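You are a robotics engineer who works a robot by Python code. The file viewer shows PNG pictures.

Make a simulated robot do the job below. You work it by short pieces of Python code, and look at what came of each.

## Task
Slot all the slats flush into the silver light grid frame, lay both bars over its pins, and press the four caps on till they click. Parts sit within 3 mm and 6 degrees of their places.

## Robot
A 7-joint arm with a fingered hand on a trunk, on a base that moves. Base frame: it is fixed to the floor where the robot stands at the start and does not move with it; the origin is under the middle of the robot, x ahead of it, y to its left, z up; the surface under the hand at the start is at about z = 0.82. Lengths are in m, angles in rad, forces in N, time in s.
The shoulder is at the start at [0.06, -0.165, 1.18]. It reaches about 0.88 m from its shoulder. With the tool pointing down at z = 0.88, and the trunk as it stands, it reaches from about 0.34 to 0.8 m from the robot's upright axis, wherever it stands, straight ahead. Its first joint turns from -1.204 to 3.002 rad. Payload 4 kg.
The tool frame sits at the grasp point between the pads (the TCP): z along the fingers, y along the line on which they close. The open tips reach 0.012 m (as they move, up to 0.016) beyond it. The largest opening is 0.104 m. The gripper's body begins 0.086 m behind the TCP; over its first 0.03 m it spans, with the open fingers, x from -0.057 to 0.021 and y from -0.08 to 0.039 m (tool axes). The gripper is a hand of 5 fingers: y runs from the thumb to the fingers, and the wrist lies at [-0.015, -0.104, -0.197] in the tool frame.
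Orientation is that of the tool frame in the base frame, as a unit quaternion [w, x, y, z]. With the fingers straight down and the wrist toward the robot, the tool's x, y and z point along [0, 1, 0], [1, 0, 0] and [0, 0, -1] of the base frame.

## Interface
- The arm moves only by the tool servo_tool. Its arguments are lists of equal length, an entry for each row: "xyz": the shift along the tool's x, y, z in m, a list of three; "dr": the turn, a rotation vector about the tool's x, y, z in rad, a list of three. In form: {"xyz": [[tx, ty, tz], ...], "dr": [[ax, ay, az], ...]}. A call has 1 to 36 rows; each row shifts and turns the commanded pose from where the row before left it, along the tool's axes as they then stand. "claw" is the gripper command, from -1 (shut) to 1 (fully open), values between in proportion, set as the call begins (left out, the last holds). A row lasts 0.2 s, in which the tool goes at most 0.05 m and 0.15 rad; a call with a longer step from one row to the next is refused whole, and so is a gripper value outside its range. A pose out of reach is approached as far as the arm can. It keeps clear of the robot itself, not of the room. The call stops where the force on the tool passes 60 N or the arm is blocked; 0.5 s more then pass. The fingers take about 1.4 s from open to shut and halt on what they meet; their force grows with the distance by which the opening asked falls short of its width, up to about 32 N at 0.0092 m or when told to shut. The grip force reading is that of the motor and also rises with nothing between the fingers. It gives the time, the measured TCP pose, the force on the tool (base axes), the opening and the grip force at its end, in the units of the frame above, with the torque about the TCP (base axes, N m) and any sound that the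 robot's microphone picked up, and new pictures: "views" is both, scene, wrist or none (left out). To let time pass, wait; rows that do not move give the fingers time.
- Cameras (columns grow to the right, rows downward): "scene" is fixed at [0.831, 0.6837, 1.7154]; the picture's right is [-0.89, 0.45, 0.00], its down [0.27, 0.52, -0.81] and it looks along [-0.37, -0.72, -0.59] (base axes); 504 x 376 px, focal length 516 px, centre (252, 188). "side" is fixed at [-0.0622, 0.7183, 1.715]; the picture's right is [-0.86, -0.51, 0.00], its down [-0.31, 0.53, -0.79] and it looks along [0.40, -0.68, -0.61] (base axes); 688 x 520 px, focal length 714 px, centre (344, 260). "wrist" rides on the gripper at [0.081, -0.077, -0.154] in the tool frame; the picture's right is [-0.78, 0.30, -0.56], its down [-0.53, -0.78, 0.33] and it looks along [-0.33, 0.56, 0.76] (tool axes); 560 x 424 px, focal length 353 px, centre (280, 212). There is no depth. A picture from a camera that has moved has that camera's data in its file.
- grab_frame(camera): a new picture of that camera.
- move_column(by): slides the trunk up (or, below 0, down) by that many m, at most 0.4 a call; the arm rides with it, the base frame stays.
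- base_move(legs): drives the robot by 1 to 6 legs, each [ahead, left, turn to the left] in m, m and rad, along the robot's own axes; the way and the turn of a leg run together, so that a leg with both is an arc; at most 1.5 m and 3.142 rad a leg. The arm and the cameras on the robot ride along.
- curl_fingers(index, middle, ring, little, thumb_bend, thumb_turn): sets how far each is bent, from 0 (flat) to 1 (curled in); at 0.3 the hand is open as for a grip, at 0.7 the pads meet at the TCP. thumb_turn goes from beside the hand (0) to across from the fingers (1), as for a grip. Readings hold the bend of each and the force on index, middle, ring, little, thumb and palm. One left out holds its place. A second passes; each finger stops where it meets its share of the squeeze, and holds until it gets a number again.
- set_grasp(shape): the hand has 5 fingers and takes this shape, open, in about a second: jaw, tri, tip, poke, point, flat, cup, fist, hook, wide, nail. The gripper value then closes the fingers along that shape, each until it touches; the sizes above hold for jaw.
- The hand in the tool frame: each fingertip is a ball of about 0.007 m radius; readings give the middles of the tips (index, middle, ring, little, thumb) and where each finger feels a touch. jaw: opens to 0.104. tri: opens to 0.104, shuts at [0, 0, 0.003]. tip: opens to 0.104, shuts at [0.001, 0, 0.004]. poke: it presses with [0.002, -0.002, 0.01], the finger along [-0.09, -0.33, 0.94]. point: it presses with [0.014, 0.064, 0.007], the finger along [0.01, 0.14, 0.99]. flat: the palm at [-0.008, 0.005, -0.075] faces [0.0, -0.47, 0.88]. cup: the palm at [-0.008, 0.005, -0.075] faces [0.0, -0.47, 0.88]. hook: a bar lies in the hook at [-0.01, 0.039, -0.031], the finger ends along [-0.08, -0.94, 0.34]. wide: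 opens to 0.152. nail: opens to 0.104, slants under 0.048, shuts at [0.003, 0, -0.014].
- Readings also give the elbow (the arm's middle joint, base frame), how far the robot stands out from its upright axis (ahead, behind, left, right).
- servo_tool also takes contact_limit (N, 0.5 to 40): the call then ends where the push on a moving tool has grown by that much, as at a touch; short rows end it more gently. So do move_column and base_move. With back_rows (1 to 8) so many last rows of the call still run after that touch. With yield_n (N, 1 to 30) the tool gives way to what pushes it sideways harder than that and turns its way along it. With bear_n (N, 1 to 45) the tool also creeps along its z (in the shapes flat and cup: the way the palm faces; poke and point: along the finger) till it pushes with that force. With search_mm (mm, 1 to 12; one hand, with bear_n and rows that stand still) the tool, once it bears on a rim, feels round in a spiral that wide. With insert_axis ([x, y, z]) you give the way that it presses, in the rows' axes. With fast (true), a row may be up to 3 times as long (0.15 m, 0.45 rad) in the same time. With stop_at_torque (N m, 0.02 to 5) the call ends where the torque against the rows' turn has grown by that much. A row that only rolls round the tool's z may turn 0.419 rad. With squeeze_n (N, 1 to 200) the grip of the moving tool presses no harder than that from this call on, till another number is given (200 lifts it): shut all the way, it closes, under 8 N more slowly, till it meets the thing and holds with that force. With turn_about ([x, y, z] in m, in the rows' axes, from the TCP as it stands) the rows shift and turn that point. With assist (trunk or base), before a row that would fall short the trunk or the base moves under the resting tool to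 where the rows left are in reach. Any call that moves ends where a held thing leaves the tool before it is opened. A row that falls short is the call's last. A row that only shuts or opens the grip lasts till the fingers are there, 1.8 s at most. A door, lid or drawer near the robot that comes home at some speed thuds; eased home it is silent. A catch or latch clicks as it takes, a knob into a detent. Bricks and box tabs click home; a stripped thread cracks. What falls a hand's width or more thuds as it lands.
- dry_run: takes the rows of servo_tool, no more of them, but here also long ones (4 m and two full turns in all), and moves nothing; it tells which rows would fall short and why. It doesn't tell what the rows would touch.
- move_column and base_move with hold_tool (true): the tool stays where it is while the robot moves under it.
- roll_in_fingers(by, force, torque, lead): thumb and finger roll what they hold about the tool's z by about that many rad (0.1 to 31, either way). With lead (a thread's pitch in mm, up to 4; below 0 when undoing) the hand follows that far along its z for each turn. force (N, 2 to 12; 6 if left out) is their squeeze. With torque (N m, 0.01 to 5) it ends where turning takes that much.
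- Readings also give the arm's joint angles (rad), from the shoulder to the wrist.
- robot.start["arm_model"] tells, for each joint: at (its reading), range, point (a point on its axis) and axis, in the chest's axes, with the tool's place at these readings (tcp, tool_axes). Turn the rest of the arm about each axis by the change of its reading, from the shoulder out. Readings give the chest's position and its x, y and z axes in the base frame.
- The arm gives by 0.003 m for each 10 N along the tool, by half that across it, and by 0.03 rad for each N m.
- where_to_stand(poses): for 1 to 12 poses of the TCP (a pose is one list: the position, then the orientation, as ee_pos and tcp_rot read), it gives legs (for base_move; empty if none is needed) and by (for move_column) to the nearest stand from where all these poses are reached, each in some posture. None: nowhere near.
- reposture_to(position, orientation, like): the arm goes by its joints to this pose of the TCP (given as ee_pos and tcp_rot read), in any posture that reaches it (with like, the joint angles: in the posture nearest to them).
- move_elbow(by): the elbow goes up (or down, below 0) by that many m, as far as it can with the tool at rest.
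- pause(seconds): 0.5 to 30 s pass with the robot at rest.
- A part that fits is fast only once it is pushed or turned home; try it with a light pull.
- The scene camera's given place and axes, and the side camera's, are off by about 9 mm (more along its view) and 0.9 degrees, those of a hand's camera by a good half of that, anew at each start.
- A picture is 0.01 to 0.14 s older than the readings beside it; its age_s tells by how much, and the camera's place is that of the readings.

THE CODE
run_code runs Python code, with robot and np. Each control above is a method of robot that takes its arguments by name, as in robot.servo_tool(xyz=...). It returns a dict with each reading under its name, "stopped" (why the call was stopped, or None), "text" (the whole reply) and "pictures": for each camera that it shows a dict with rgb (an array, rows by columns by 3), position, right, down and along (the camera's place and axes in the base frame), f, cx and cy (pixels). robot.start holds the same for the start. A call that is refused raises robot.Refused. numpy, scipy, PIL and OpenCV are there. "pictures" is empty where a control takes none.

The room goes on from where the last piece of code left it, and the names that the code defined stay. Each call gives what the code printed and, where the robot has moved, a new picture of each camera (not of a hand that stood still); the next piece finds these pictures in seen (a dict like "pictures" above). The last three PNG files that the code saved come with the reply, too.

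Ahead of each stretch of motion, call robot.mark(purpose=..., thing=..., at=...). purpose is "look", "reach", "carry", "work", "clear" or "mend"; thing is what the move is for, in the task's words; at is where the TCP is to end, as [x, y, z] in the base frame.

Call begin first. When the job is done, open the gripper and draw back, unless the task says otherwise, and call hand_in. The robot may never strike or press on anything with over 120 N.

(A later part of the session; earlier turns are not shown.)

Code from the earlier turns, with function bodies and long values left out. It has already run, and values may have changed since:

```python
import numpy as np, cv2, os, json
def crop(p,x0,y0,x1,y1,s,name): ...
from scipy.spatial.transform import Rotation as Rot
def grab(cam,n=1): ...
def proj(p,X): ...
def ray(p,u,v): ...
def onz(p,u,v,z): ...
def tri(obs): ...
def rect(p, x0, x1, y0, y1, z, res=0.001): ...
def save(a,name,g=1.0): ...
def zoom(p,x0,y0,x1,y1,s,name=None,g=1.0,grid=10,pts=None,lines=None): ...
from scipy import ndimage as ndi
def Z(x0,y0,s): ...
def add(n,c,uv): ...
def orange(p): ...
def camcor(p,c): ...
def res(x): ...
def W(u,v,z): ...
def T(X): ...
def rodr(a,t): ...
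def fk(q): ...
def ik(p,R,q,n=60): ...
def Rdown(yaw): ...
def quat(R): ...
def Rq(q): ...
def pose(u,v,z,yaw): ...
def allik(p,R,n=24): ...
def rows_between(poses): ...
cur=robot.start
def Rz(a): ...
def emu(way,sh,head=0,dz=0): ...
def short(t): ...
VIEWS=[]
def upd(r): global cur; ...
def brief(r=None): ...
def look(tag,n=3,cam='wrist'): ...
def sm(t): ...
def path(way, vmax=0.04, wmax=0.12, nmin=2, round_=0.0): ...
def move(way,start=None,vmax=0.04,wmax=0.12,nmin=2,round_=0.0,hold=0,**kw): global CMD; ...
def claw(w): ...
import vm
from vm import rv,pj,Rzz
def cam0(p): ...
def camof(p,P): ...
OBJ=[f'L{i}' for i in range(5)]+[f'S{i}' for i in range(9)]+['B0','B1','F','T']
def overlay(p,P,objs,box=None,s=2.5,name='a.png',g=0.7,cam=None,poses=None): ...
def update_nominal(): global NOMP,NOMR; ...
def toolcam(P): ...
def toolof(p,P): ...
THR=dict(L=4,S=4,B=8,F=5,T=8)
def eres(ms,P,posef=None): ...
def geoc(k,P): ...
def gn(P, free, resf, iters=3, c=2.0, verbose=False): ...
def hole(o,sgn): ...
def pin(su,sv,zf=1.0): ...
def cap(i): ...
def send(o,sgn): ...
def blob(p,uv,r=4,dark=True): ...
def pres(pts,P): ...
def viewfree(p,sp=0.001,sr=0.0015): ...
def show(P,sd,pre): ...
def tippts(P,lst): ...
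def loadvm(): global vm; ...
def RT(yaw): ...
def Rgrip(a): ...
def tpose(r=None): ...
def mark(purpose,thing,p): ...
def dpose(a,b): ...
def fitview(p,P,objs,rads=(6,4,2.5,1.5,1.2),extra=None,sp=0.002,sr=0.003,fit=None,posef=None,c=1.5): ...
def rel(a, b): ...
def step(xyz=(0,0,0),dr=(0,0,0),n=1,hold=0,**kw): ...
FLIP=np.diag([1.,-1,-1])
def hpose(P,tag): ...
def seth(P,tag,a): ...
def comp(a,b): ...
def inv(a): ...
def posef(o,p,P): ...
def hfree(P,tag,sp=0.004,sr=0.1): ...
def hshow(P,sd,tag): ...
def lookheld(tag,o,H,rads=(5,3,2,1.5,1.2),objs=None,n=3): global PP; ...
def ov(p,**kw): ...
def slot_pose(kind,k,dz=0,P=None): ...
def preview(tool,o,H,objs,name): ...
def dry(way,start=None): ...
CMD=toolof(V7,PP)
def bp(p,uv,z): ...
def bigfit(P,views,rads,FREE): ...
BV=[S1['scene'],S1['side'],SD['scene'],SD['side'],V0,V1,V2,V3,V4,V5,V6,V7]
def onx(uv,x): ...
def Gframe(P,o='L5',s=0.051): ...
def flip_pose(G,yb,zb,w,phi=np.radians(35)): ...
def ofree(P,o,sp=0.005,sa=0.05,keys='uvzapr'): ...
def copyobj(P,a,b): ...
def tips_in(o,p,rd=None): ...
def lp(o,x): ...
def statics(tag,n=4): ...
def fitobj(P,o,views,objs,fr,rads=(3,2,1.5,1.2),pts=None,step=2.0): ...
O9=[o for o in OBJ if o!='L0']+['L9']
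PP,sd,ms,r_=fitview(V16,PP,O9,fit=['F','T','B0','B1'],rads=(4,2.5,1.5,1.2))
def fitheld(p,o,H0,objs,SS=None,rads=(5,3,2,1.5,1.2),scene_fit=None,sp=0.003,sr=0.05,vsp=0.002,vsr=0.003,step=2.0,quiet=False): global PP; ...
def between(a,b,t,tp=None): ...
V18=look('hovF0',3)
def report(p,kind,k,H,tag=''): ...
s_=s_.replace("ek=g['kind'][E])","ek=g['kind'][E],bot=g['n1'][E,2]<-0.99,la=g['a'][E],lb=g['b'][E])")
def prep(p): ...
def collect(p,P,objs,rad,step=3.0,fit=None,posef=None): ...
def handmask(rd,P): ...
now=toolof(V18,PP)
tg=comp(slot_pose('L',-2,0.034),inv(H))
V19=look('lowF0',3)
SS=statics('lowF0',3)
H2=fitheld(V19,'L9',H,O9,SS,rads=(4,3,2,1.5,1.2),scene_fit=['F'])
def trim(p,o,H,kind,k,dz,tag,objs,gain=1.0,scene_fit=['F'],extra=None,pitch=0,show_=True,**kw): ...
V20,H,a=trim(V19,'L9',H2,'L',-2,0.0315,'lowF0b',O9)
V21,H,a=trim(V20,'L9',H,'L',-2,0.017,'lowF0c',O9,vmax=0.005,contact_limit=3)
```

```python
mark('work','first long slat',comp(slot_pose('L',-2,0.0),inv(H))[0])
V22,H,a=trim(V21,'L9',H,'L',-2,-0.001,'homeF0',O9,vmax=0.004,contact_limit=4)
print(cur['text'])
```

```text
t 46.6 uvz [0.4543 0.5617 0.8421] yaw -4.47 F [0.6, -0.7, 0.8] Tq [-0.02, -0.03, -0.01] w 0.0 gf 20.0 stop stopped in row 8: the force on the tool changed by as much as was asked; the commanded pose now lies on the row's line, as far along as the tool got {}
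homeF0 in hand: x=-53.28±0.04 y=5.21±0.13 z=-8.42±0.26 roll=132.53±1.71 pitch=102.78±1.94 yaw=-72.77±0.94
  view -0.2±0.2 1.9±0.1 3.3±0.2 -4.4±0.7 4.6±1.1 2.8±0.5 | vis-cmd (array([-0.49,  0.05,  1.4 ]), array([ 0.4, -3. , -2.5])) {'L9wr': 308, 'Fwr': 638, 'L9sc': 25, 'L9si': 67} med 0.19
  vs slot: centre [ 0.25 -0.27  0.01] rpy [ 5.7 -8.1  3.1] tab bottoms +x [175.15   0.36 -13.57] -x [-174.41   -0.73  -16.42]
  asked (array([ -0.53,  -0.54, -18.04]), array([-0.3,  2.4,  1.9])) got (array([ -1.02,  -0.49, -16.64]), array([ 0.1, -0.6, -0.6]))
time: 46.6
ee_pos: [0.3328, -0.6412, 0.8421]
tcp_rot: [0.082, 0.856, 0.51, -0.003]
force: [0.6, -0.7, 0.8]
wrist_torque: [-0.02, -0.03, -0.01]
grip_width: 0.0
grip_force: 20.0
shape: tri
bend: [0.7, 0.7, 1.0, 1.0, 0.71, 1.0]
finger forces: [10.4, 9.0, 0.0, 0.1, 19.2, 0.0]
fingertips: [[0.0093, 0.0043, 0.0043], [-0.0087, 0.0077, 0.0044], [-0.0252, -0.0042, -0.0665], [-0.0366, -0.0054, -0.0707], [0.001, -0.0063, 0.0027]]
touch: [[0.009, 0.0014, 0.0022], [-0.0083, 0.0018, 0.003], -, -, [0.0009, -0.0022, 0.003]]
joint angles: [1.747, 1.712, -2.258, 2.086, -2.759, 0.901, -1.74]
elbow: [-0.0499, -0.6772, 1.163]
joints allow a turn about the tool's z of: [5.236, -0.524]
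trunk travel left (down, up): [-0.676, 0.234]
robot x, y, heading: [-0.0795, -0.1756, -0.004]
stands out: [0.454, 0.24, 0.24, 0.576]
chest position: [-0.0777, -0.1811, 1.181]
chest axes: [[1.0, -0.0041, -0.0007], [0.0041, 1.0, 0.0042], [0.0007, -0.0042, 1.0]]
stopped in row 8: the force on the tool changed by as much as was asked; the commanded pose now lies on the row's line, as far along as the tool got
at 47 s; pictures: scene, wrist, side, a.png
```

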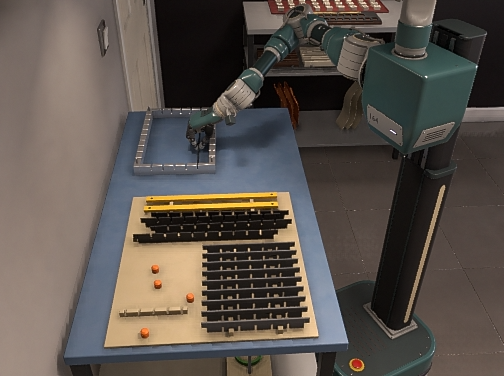

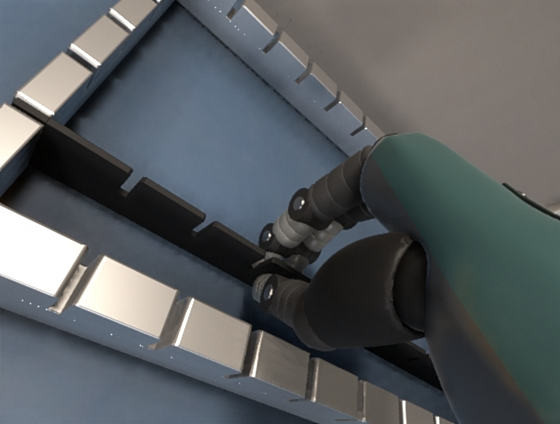

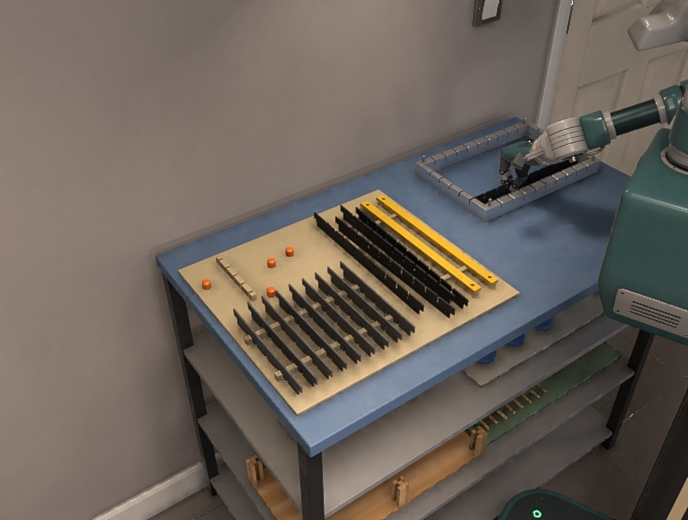

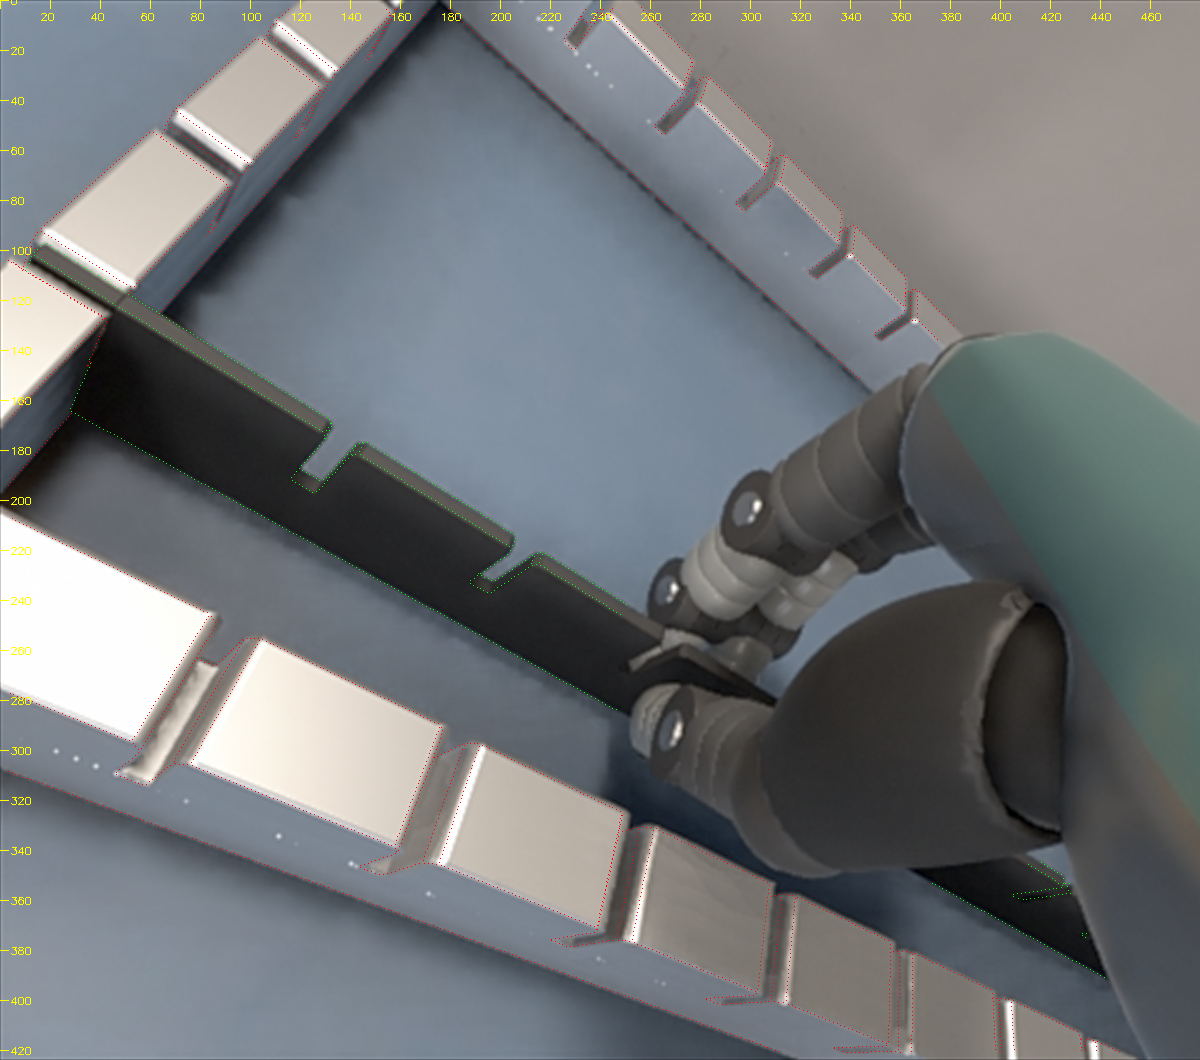

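```python
# touch readings show the pads lie 1.8 mm nearer the camera than the picture fit had it
RAYFIX=0.0018
def toolcam(P):
    x=np.array([P[f'mount.{j}'] for j in range(6)]);c=NOMP+NOMR@x[:3]
    return (c-RAYFIX*c/np.linalg.norm(c),NOMR@rv(x[3:]),353.0*(1+P.get('fw',0)),280.,212.)
def setobj(P,o,pose):
    e=Rot.from_matrix(pose[1]).as_euler('xyz');P['_zof'].pop(o,None)
    for k,x in zip('uvzrpa',np.r_[pose[0],e]): P[f'{o}.{k}']=float(x)
setobj(PP,'La',slot_pose('L',-2))
OB=[o for o in OBJ if o!='L0']+['La']
now=toolof(V22,PP)
mark('clear','first long slat',now[0]+[0,0,0.06])
r=step(claw=claw(0.0105))
r=move([(now[0]+[0,0,0.06],now[1])],start=now,vmax=0.025)
q=look('clear0',2);PP,sd,ms,r_=fitview(q,PP,OB,fit=['F'],rads=(4,2.5,1.5,1.2))
Q,sd,ms,r_=fitobj(PP,'La',[q],OB,ofree(PP,'La',0.002,0.01));print('La vs slot',dpose(vm.opose('La',Q),slot_pose('L',-2)))
overlay(q,PP,OB,name='a.png');VC=q
```

```text
t 48.1 uvz [0.4543 0.563  0.8399] yaw -4.47 F [0.0, -0.3, -0.1] Tq [0.0, 0.0, -0.03] w 0.012 gf 0.1 stop None {}
t 49.5 uvz [0.4551 0.5625 0.9005] yaw -4.47 F [-0.3, -1.8, 0.5] Tq [-0.01, 0.02, -0.03] w 0.0098 gf 0.1 stop None {}
La vs slot (array([-0.12,  0.24,  0.51]), array([-12.8,   5.4,   0.8]))
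at 50 s; pictures: scene, wrist, side, a.png
```

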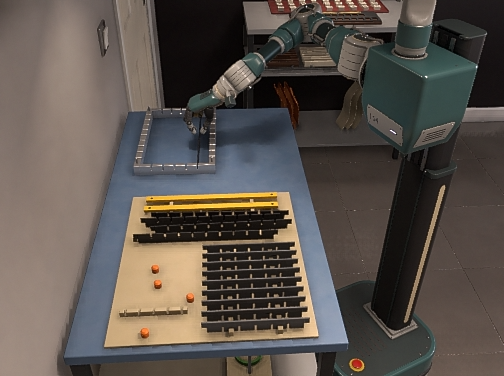

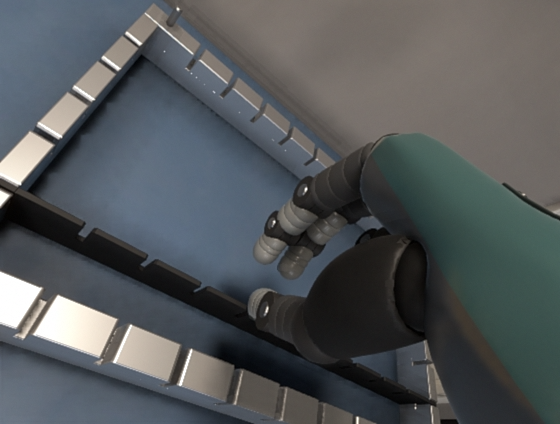

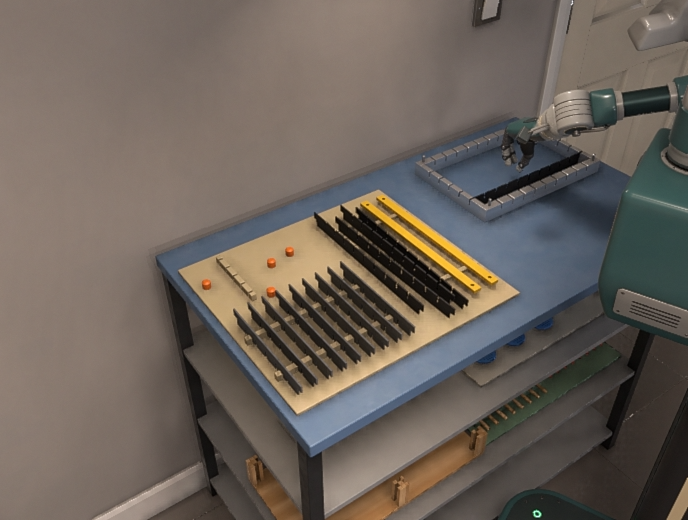

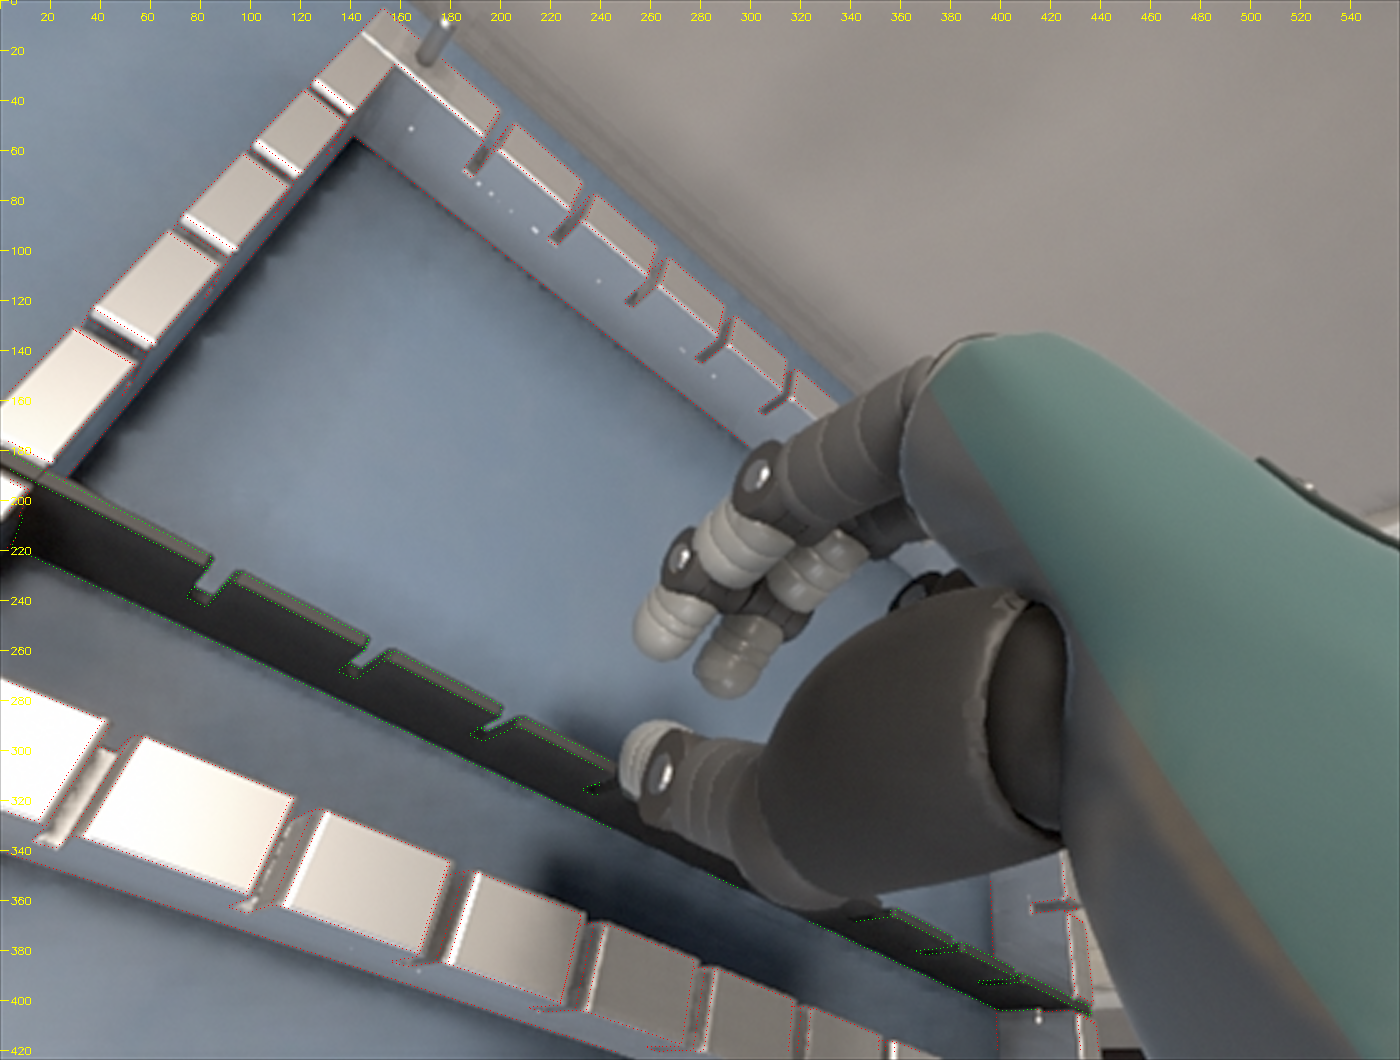

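```python
def pick_pose(o,s,yth,zth,phi,yaw=-0.03,th=(0,-0.0115,0.003),P=None):
    # thumb ball centre at (s, yth toward the finger side, zth above the top) of slat o
    p,R=vm.opose(o,P or PP);R=Rzz((P or PP)[o+'.a']);Rt=R@(rv([0,0,yaw])@rv([-phi,0,0])@FLIP).T
    return p+R@[s,-yth,zth]-Rt@np.array(th),Rt
def tips_pick(o,p,P=None):
    P=P or PP;t=toolof(p,P);pos=vm.opose(o,P)[0];R=Rzz(P[o+'.a'])
    return np.round(((np.array(p['reading']['fingertips'])[[0,1,4]]@t[1].T+t[0]-pos)@R)*[1000,-1000,1000],1)
PH=np.radians(10);now=toolof(VC,PP)
hv=pick_pose('L4',0.051,-0.0093,0.022,PH)
mark('reach','second long slat',pick_pose('L4',0.051,-0.0056,-0.0075,PH)[0])
mid=between(now,hv,0.6);mid=(np.r_[mid[0][:2],0.93],mid[1]);top=(hv[0]+[0.01,0,0.022],between(now,hv,0.97)[1])
print(dry([mid,top,hv],now))
r=move([mid,top,hv],start=now,round_=1.5,claw=claw(0.008),hold=1);print(r['joint angles'],r['fingertips'])
q=look('hovL4');PP,sd,ms,r_=fitview(q,PP,OB);print('vis-cmd',dpose(toolof(q,PP),CMD));show(PP,sd,['hovL4'])
print(tips_pick('L4',q))
overlay(q,PP,OB,box=(0,0,480,424),s=3,name='a.png');None
```

```text
every row is in reach
t 53.2 uvz [0.1031 0.5502 0.8805] yaw -93.11 F [0.5, -0.3, -0.2] Tq [0.03, 0.01, 0.0] w 0.0101 gf 0.1 stop None {}
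[1.599, 0.497, -1.864, 1.494, -1.585, 1.761, -0.12] [[0.0081, 0.0112, 0.0041], [-0.0093, 0.0105, 0.0038], [-0.0253, -0.0065, -0.0549], [-0.0362, -0.0078, -0.0622], [-0.0002, -0.0115, 0.003]]
vis-cmd (array([-1.09, -0.51, -1.1 ]), array([ 6.4, -0.8, -0.8]))
hovL4.0=-0.90±0.09, hovL4.1=-0.46±0.18, hovL4.2=0.07±0.06, hovL4.3=2.89±0.82, hovL4.4=-0.36±0.44, hovL4.5=0.72±0.17
[[ 57.9  12.   15.9]
 [ 40.5  10.9  16.3]
 [ 50.3 -10.4  20.9]]
at 53 s; pictures: scene, wrist, side, a.png
```

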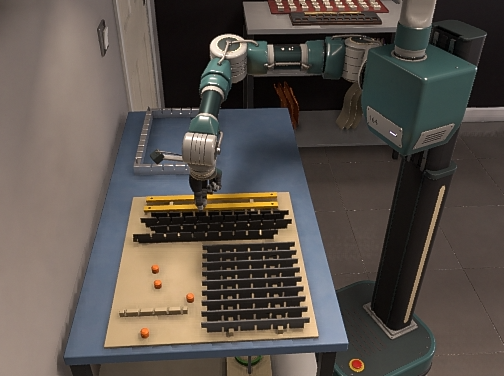

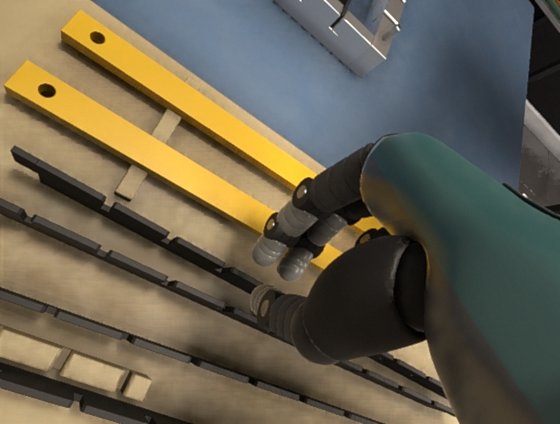

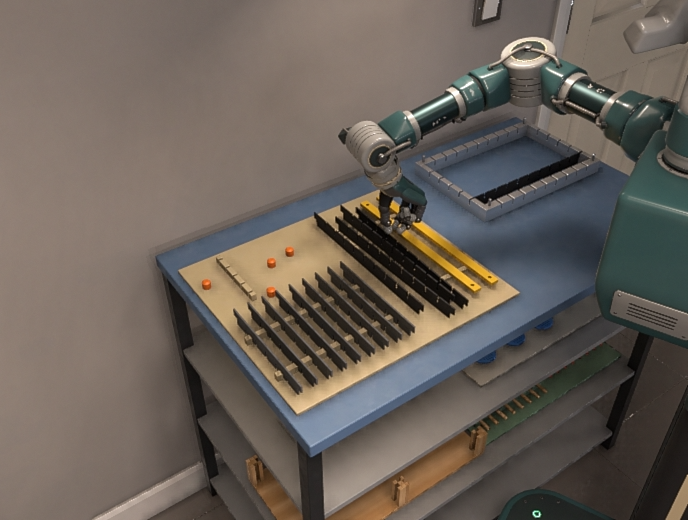

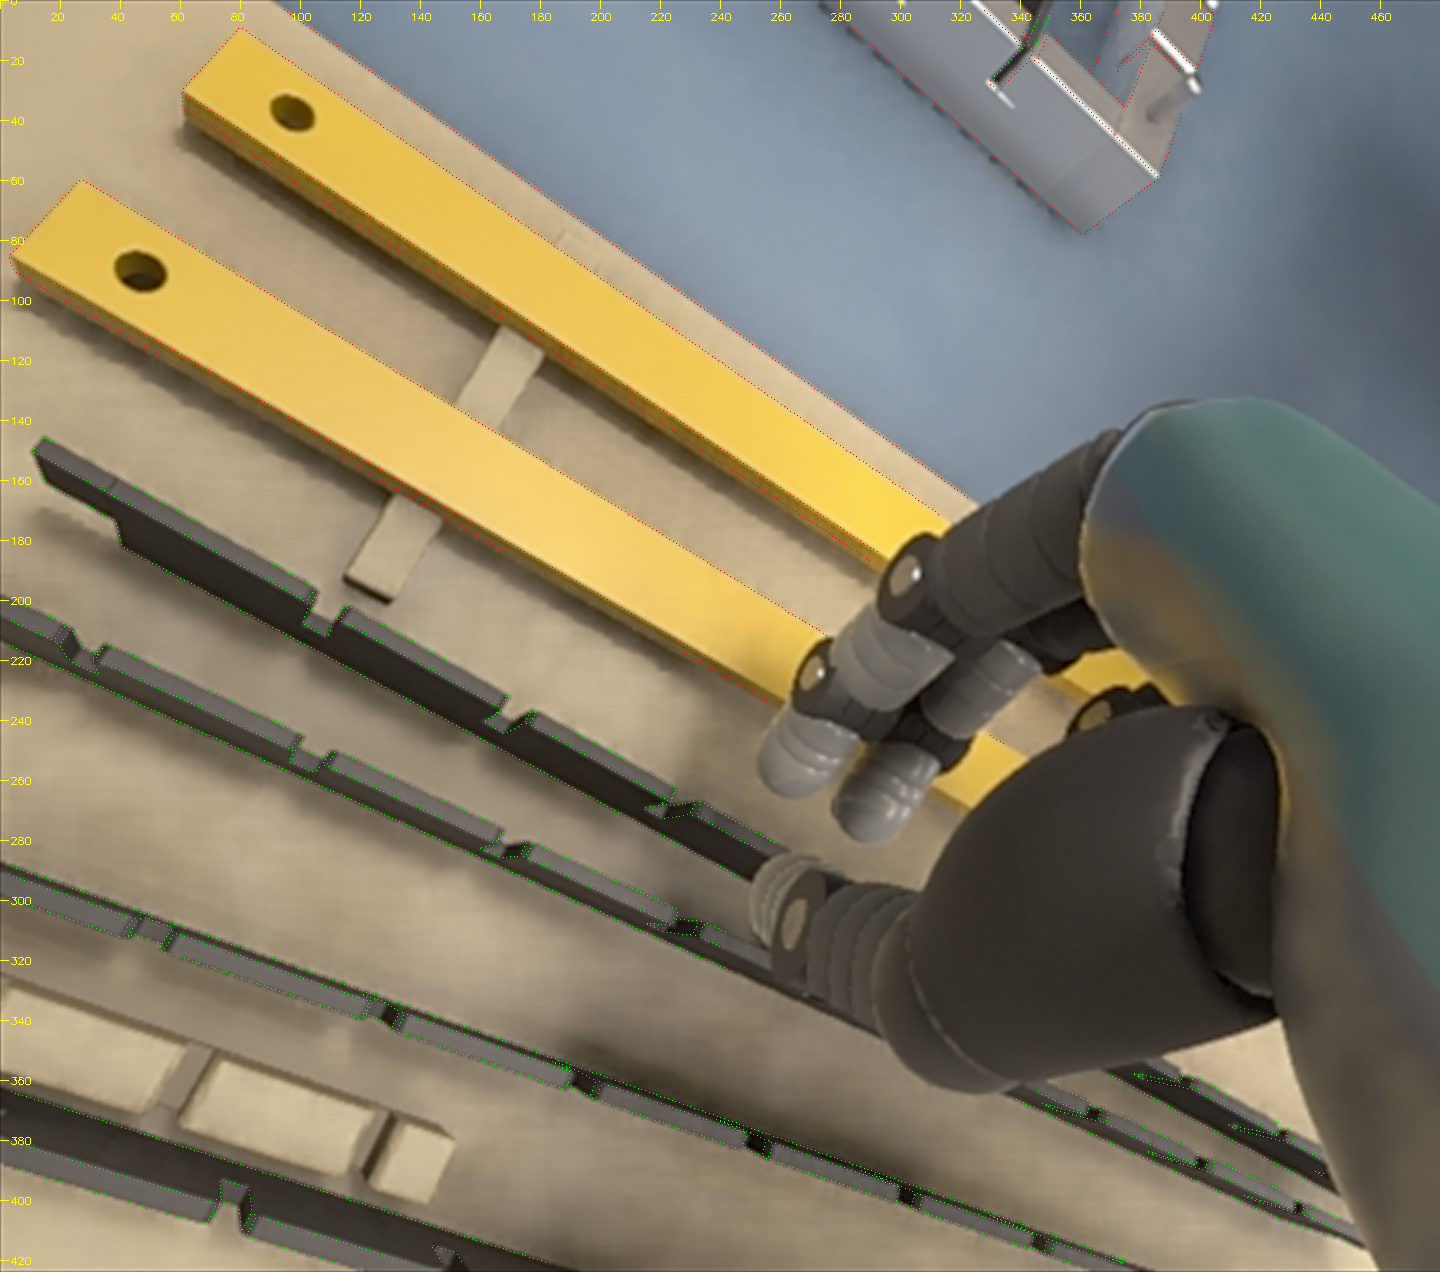

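```python
now=toolof(q,PP)
r=move([pick_pose('L4',0.051,-0.0088,0.0045,PH)],start=now,vmax=0.006,contact_limit=2,hold=1)
def look_pick(tag,os,rads=(3,2,1.5,1.2),objs=None,box=(0,100,460,424)):
    global PP
    objs=objs or OB;q=look(tag);PP,sd,ms,r_=fitview(q,PP,objs,fit=[o for o in objs if o not in os],rads=(4,2.5,1.5))
    ex={}
    for o in os: ex.update({o+'.u':(PP[o+'.u'],0.004),o+'.v':(PP[o+'.v'],0.002),o+'.a':(PP[o+'.a'],0.02),o+'.r':(0,0.2),o+'.z':(0,0.0003)})
    Q,sd,ms,r_=fitview(q,PP,objs,rads=rads,extra=ex)
    for j in range(6): PP[f'{tag}.{j}']=Q[f'{tag}.{j}']
    print('vis-cmd',dpose(toolof(q,PP),CMD))
    for o in os: print(' ',o,'moved du %.2f dv %.2f dyaw %.1f roll %.1f'%tuple(1000*x for x in(Q[o+'.u']-PP[o+'.u'],Q[o+'.v']-PP[o+'.v'],Q[o+'.a']-PP[o+'.a'],Q[o+'.r'])))
    print(tips_pick(os[0],q));overlay(q,Q,objs,box=box,s=3,name='a.png');return q,Q
q,Q=look_pick('dipL4',['L4','L3'])
```

```text
t 54.6 uvz [0.105  0.5516 0.8633] yaw -93.15 F [0.3, 0.1, 0.0] Tq [-0.02, 0.0, 0.01] w 0.0101 gf 0.0 stop None {}
vis-cmd (array([1.  , 1.31, 0.49]), array([-5.7,  5. ,  3. ]))
  L4 moved du 0.43 dv 0.13 dyaw 1.5 roll 9.4
  L3 moved du 0.38 dv -0.02 dyaw 1.0 roll 12.7
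[[59.8 14.5 -0.2]
 [42.4 13.4  0.4]
 [52.1 -7.8  5. ]]
at 55 s; pictures: scene, wrist, side, a.png
```

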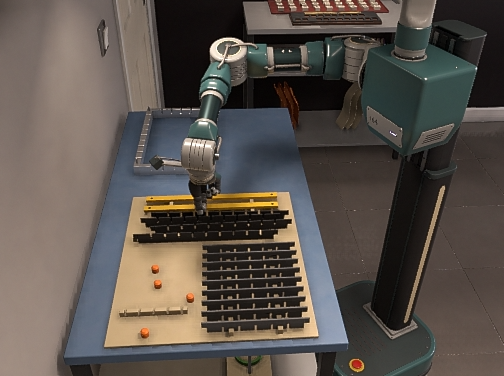

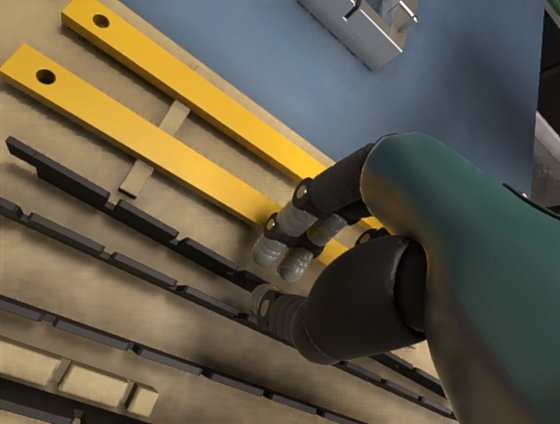

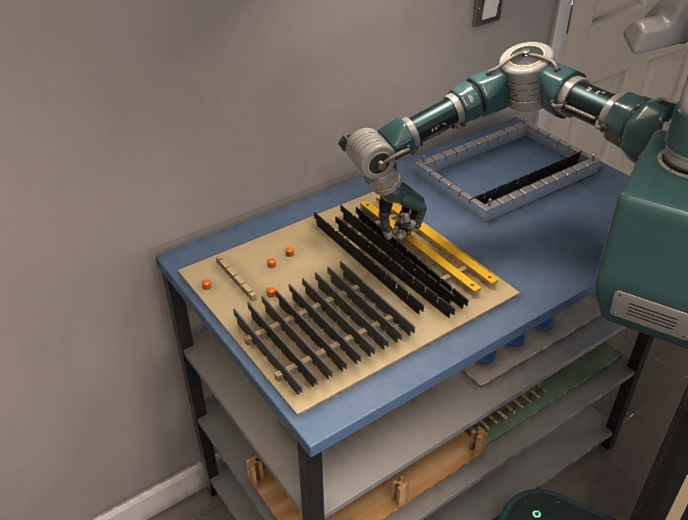

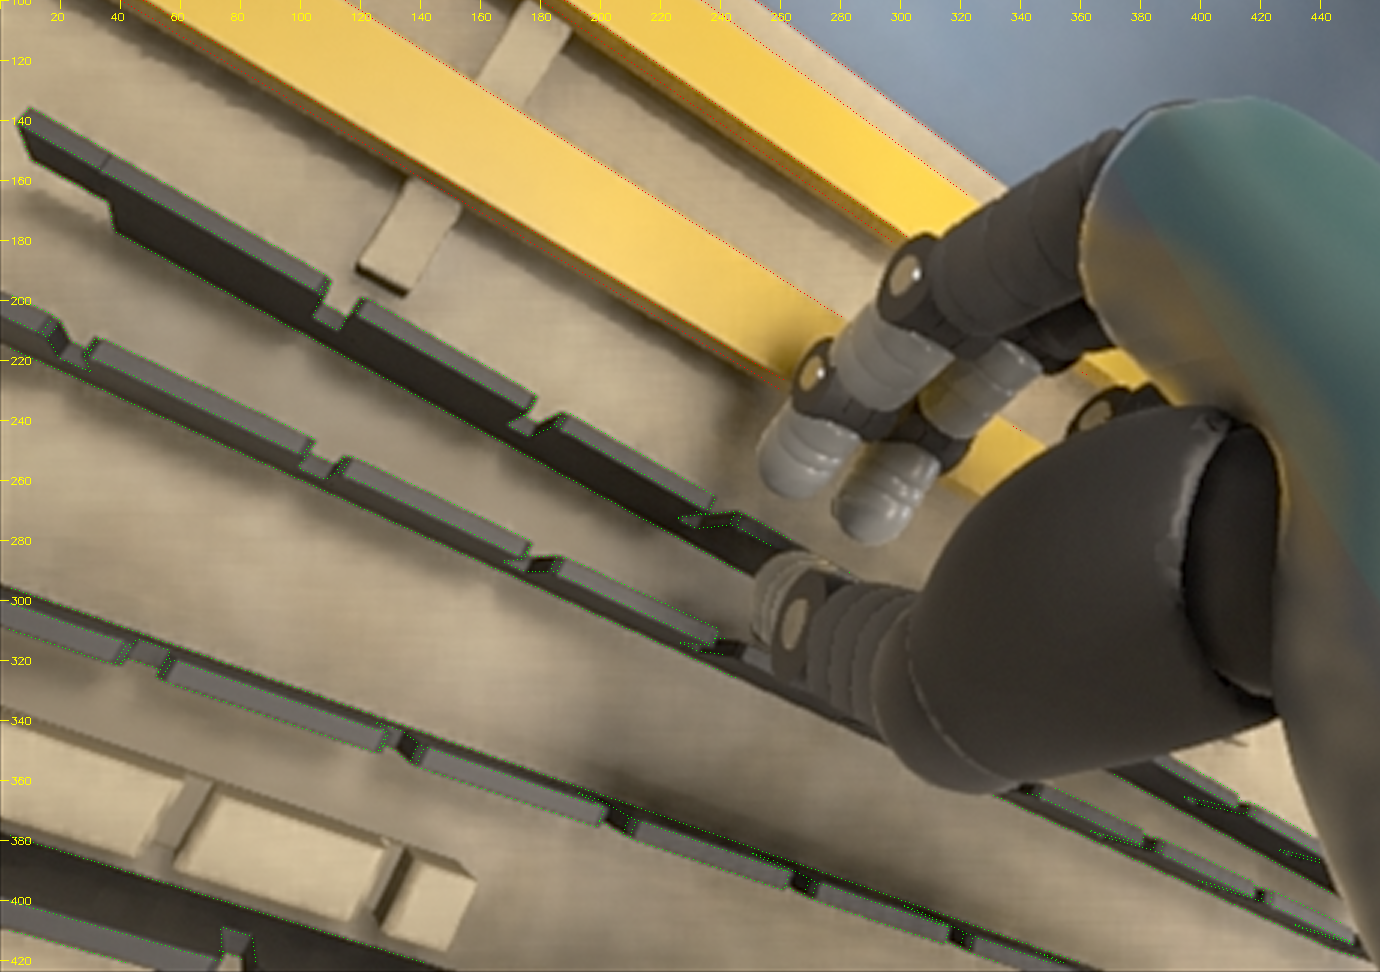

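```python
now=toolof(q,PP)
w=[pick_pose('L4',0.051,-0.0056,0.0042,PH),pick_pose('L4',0.051,-0.0052,0.001,PH),pick_pose('L4',0.051,-0.0050,-0.0078,PH)]
r=move(w,start=now,vmax=0.0025,contact_limit=2,hold=1);print(r['finger forces'])
q=look('inL4');PP,sd,ms,r_=fitview(q,PP,OB,fit=['B0','B1','T','F','L2','L1'],rads=(4,2.5,1.5));print('vis-cmd',dpose(toolof(q,PP),CMD));print(tips_pick('L4',q))
overlay(q,PP,OB,box=(0,100,460,424),s=3,name='a.png');None
```

```text
t 56.6 uvz [0.1088 0.5483 0.851 ] yaw -92.87 F [-2.0, 0.5, 0.0] Tq [0.01, 0.01, 0.0] w 0.0101 gf 0.0 stop None {}
[0.0, 0.2, 0.0, 0.0, 0.0, 0.0]
vis-cmd (array([-0.56, -0.43,  0.18]), array([ 1.3, -3.7,  3. ]))
[[ 58.   16.8 -12.6]
 [ 40.6  15.7 -12.2]
 [ 50.3  -5.6  -7.7]]
at 57 s; pictures: scene, wrist, side, a.png
```

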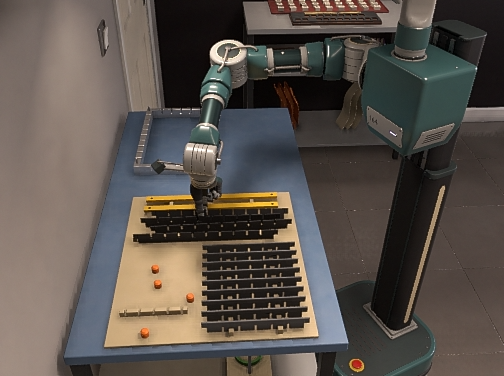

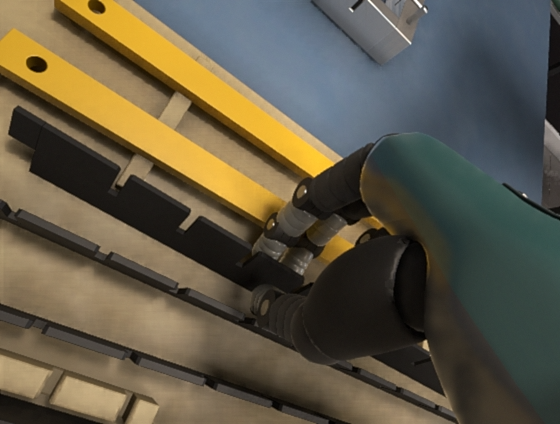

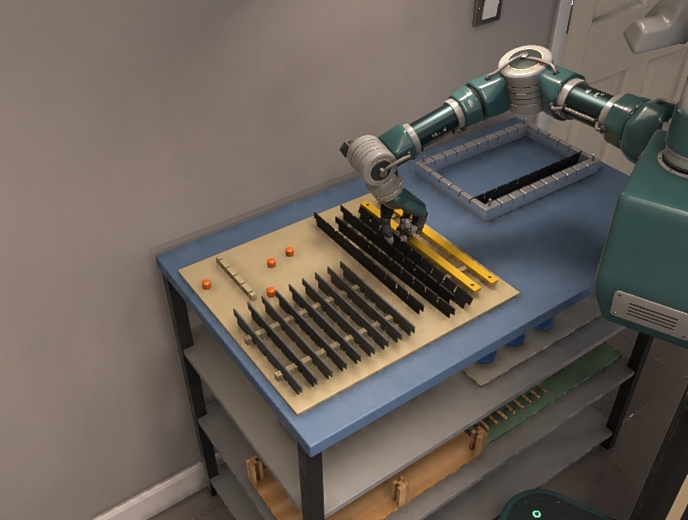

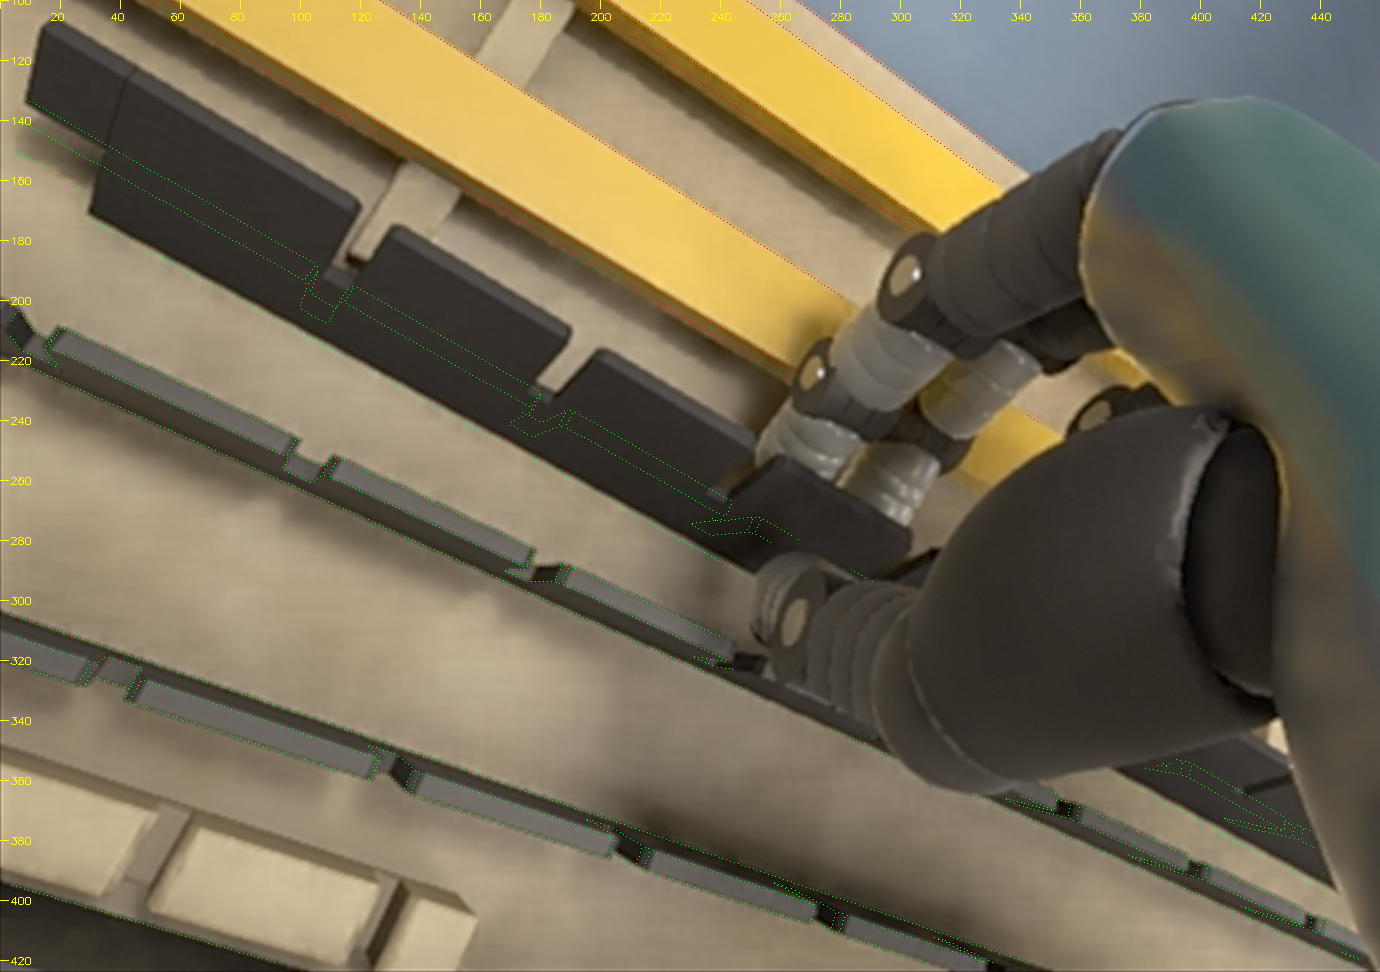

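```python
r=step(claw=-1,squeeze_n=20,hold=1);print(r['finger forces'],r['fingertips'],r.get('touch'))
q=look('gripL4');SS=None
Hg=(np.array([-0.0503,0.0045,-0.005]),rv([0,0,-0.05])@rv([0,0.015,0])@rv([0.12,0,0])@FLIP)
H=fitheld(q,'L4',Hg,OB,None,rads=(7,5,4,3,2,1.5,1.2),scene_fit=['B0','B1','T','F','L2','L1','L3'],sr=0.08)
def gripinfo(H):
    a=inv(H);x=a[0]+a[1]@[0,0,0.003];print('  pinch point in part frame (s, side, height)',np.round(x*1000,1));return x
gripinfo(H)
ov(q,objs=OB,box=(0,80,460,424),s=3,name='a.png')
```

```text
t 57.7 uvz [0.1089 0.5487 0.851 ] yaw -92.86 F [0.6, -0.2, -0.1] Tq [0.0, 0.05, 0.01] w 0.0002 gf 20.3 stop None {}
[8.5, 10.3, 0.1, 0.1, 18.5, 0.0] [[0.0089, 0.0052, 0.0035], [-0.0054, 0.0048, 0.0033], [-0.0254, -0.0073, -0.0587], [-0.0363, -0.0086, -0.0649], [0.0002, -0.0072, 0.0022]] [[0.0088, 0.0, 0.0031], [-0.0067, 0.0004, 0.0033], None, None, [0.0008, -0.002, 0.0027]]
gripL4 in hand: x=-50.07±0.05 y=2.14±0.13 z=-6.90±0.27 roll=117.90±1.56 pitch=1.17±1.81 yaw=-30.34±0.80
  view -0.0±0.1 0.2±0.2 1.1±0.1 1.3±0.9 1.9±0.5 1.3±0.2 | vis-cmd (array([-0.34, -0.08, -0.64]), array([ 3.1, -7.1,  2. ])) {'L4wr': 362, 'B0wr': 213, 'B1wr': 190, 'Twr': 85, 'Fwr': 65, 'L2wr': 217, 'L1wr': 29, 'L3wr': 275} med 0.27
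  pinch point in part frame (s, side, height) [ 50.1  -0.6 -10. ]
at 58 s; pictures: scene, wrist, side, a.png
```

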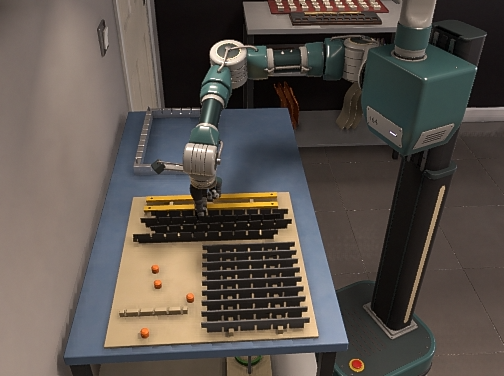

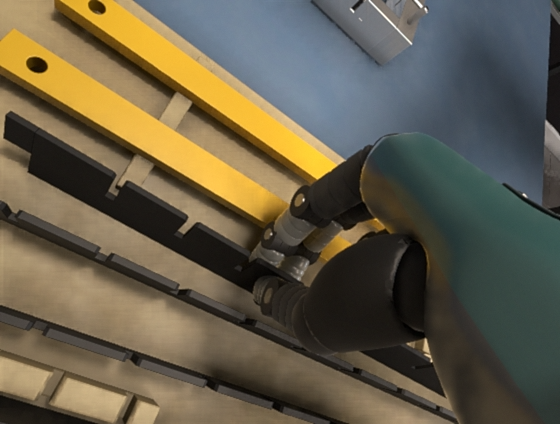

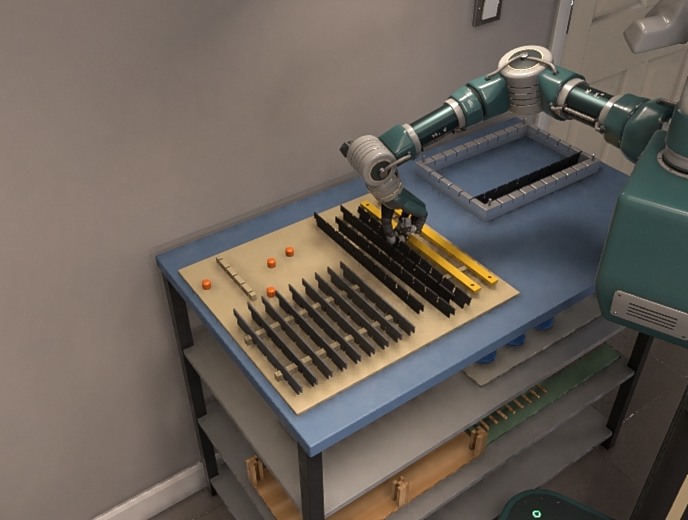

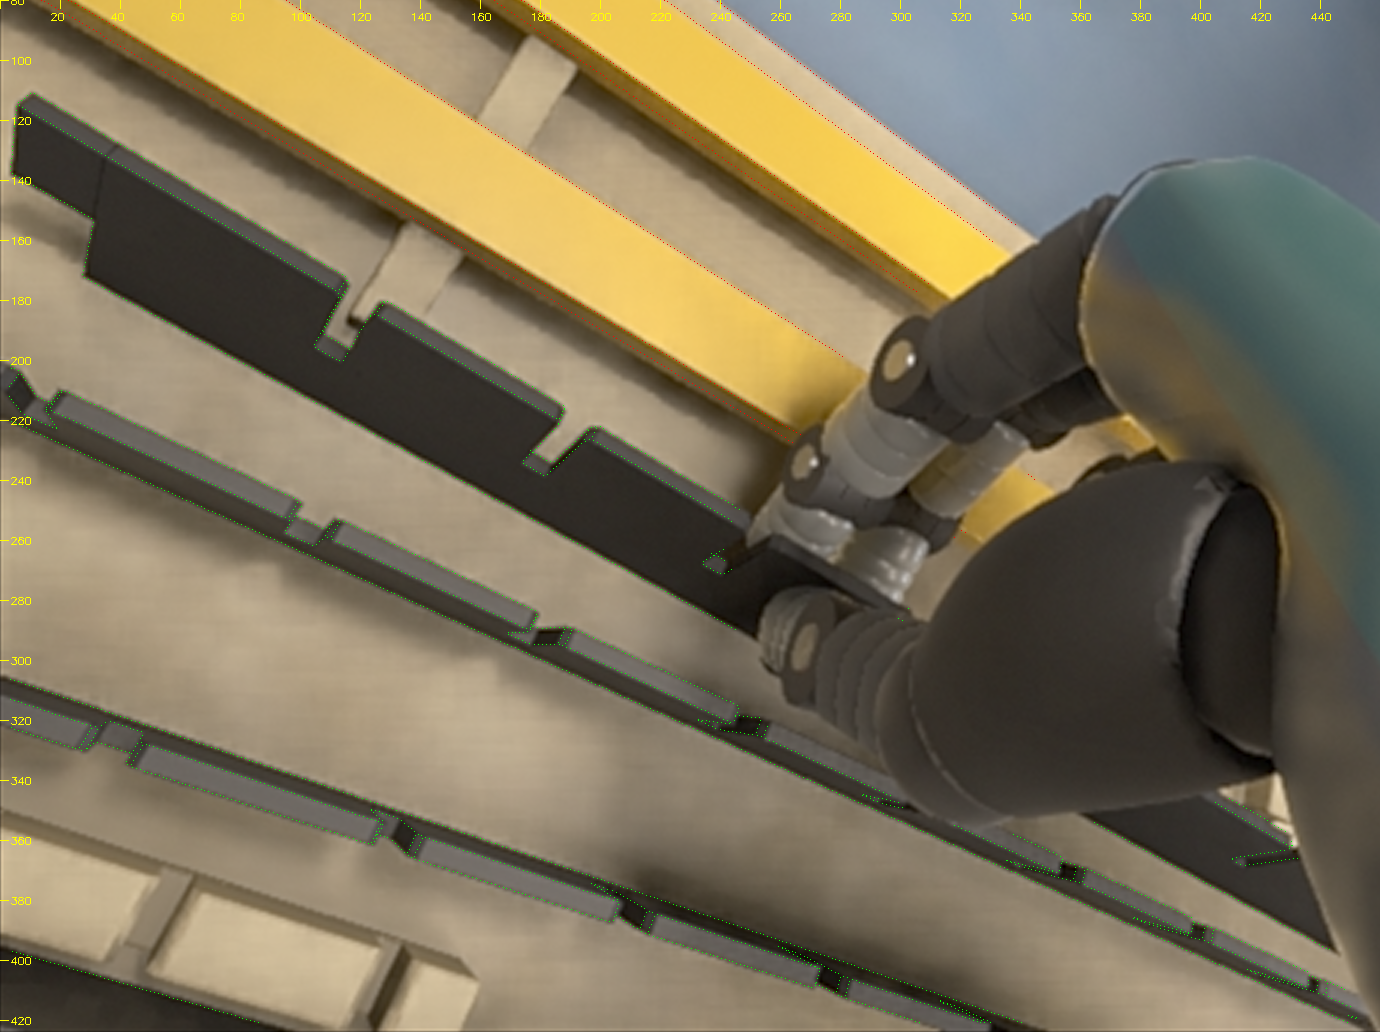

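```python
def carry(q,H,kind,k,dz,thing,lift=0.055,side=0.004,zmid=0.935,vmax=0.032,wmax=0.1,slot=None):
    now=toolof(q,PP);sp=slot(dz) if slot else slot_pose(kind,k,dz);tg=comp(sp,inv(H))
    mark('carry',thing,tg[0]-[0,0,dz])
    up=(now[0]+[side,0,lift],now[1])
    r=move([(now[0]+[side*0.6,0,lift*0.4],now[1]),up],start=now,vmax=0.02)
    if r['stopped']: return r
    m1=between(up,tg,0.15,0.12);m1=(np.r_[m1[0][:2],zmid],m1[1])
    m2=between(up,tg,0.95,0.93);m2=(np.r_[m2[0][:2],max(zmid-0.005,tg[0][2])],m2[1])
    r=move([m1,m2,tg],vmax=vmax,wmax=wmax,round_=1.5,hold=2);print(r['joint angles'],r['finger forces']);return r
r=carry(q,H,'L',-1,0.052,'second long slat')
q=look('hovF1');SS=statics('hovF1',2)
Hg=comp((np.zeros(3),rv([0,0.03,0])),H)
H=fitheld(q,'L4',Hg,OB,SS,rads=(9,7,5,4,3,2,1.5,1.2),scene_fit=['F','La']);gripinfo(H);a=report(q,'L',-1,H)
ov(q,objs=OB,box=(0,0,480,424),s=2.5,name='a.png')
```

```text
t 60.0 uvz [0.1126 0.5488 0.9047] yaw -92.86 F [0.1, -0.2, -0.3] Tq [-0.02, 0.0, 0.0] w 0.0 gf 20.3 stop None {}
t 64.3 uvz [0.4575 0.5938 0.9016] yaw -2.35 F [0.2, -0.3, -0.5] Tq [0.03, 0.03, 0.02] w 0.0 gf 19.6 stop None {}
[1.897, 1.777, -2.149, 2.026, -2.412, 0.867, -2.1] [8.1, 10.3, 0.0, 0.0, 18.5, 0.1]
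hovF1 in hand: x=-49.46±0.05 y=2.02±0.11 z=-6.00±0.23 roll=130.57±1.65 pitch=16.56±1.62 yaw=-30.57±0.73
  view -0.2±0.2 1.0±0.1 -0.2±0.2 1.4±0.8 3.8±0.9 2.4±0.4 | vis-cmd (array([-0.19, -3.81,  1.34]), array([ 7.1, -2.4, -2.1])) {'L4wr': 348, 'Fwr': 344, 'Lawr': 217, 'L4sc': 35, 'L4si': 83} med 0.22
  pinch point in part frame (s, side, height) [49.3 -0.8 -9.8]
  vs slot: centre [ 0.78  3.95 52.55] rpy [  5.6 -12.9  -0. ] tab bottoms +x [175.74   4.03  39.81] -x [-173.8     4.04   35.3 ]
at 64 s; pictures: scene, wrist, side, a.png
```

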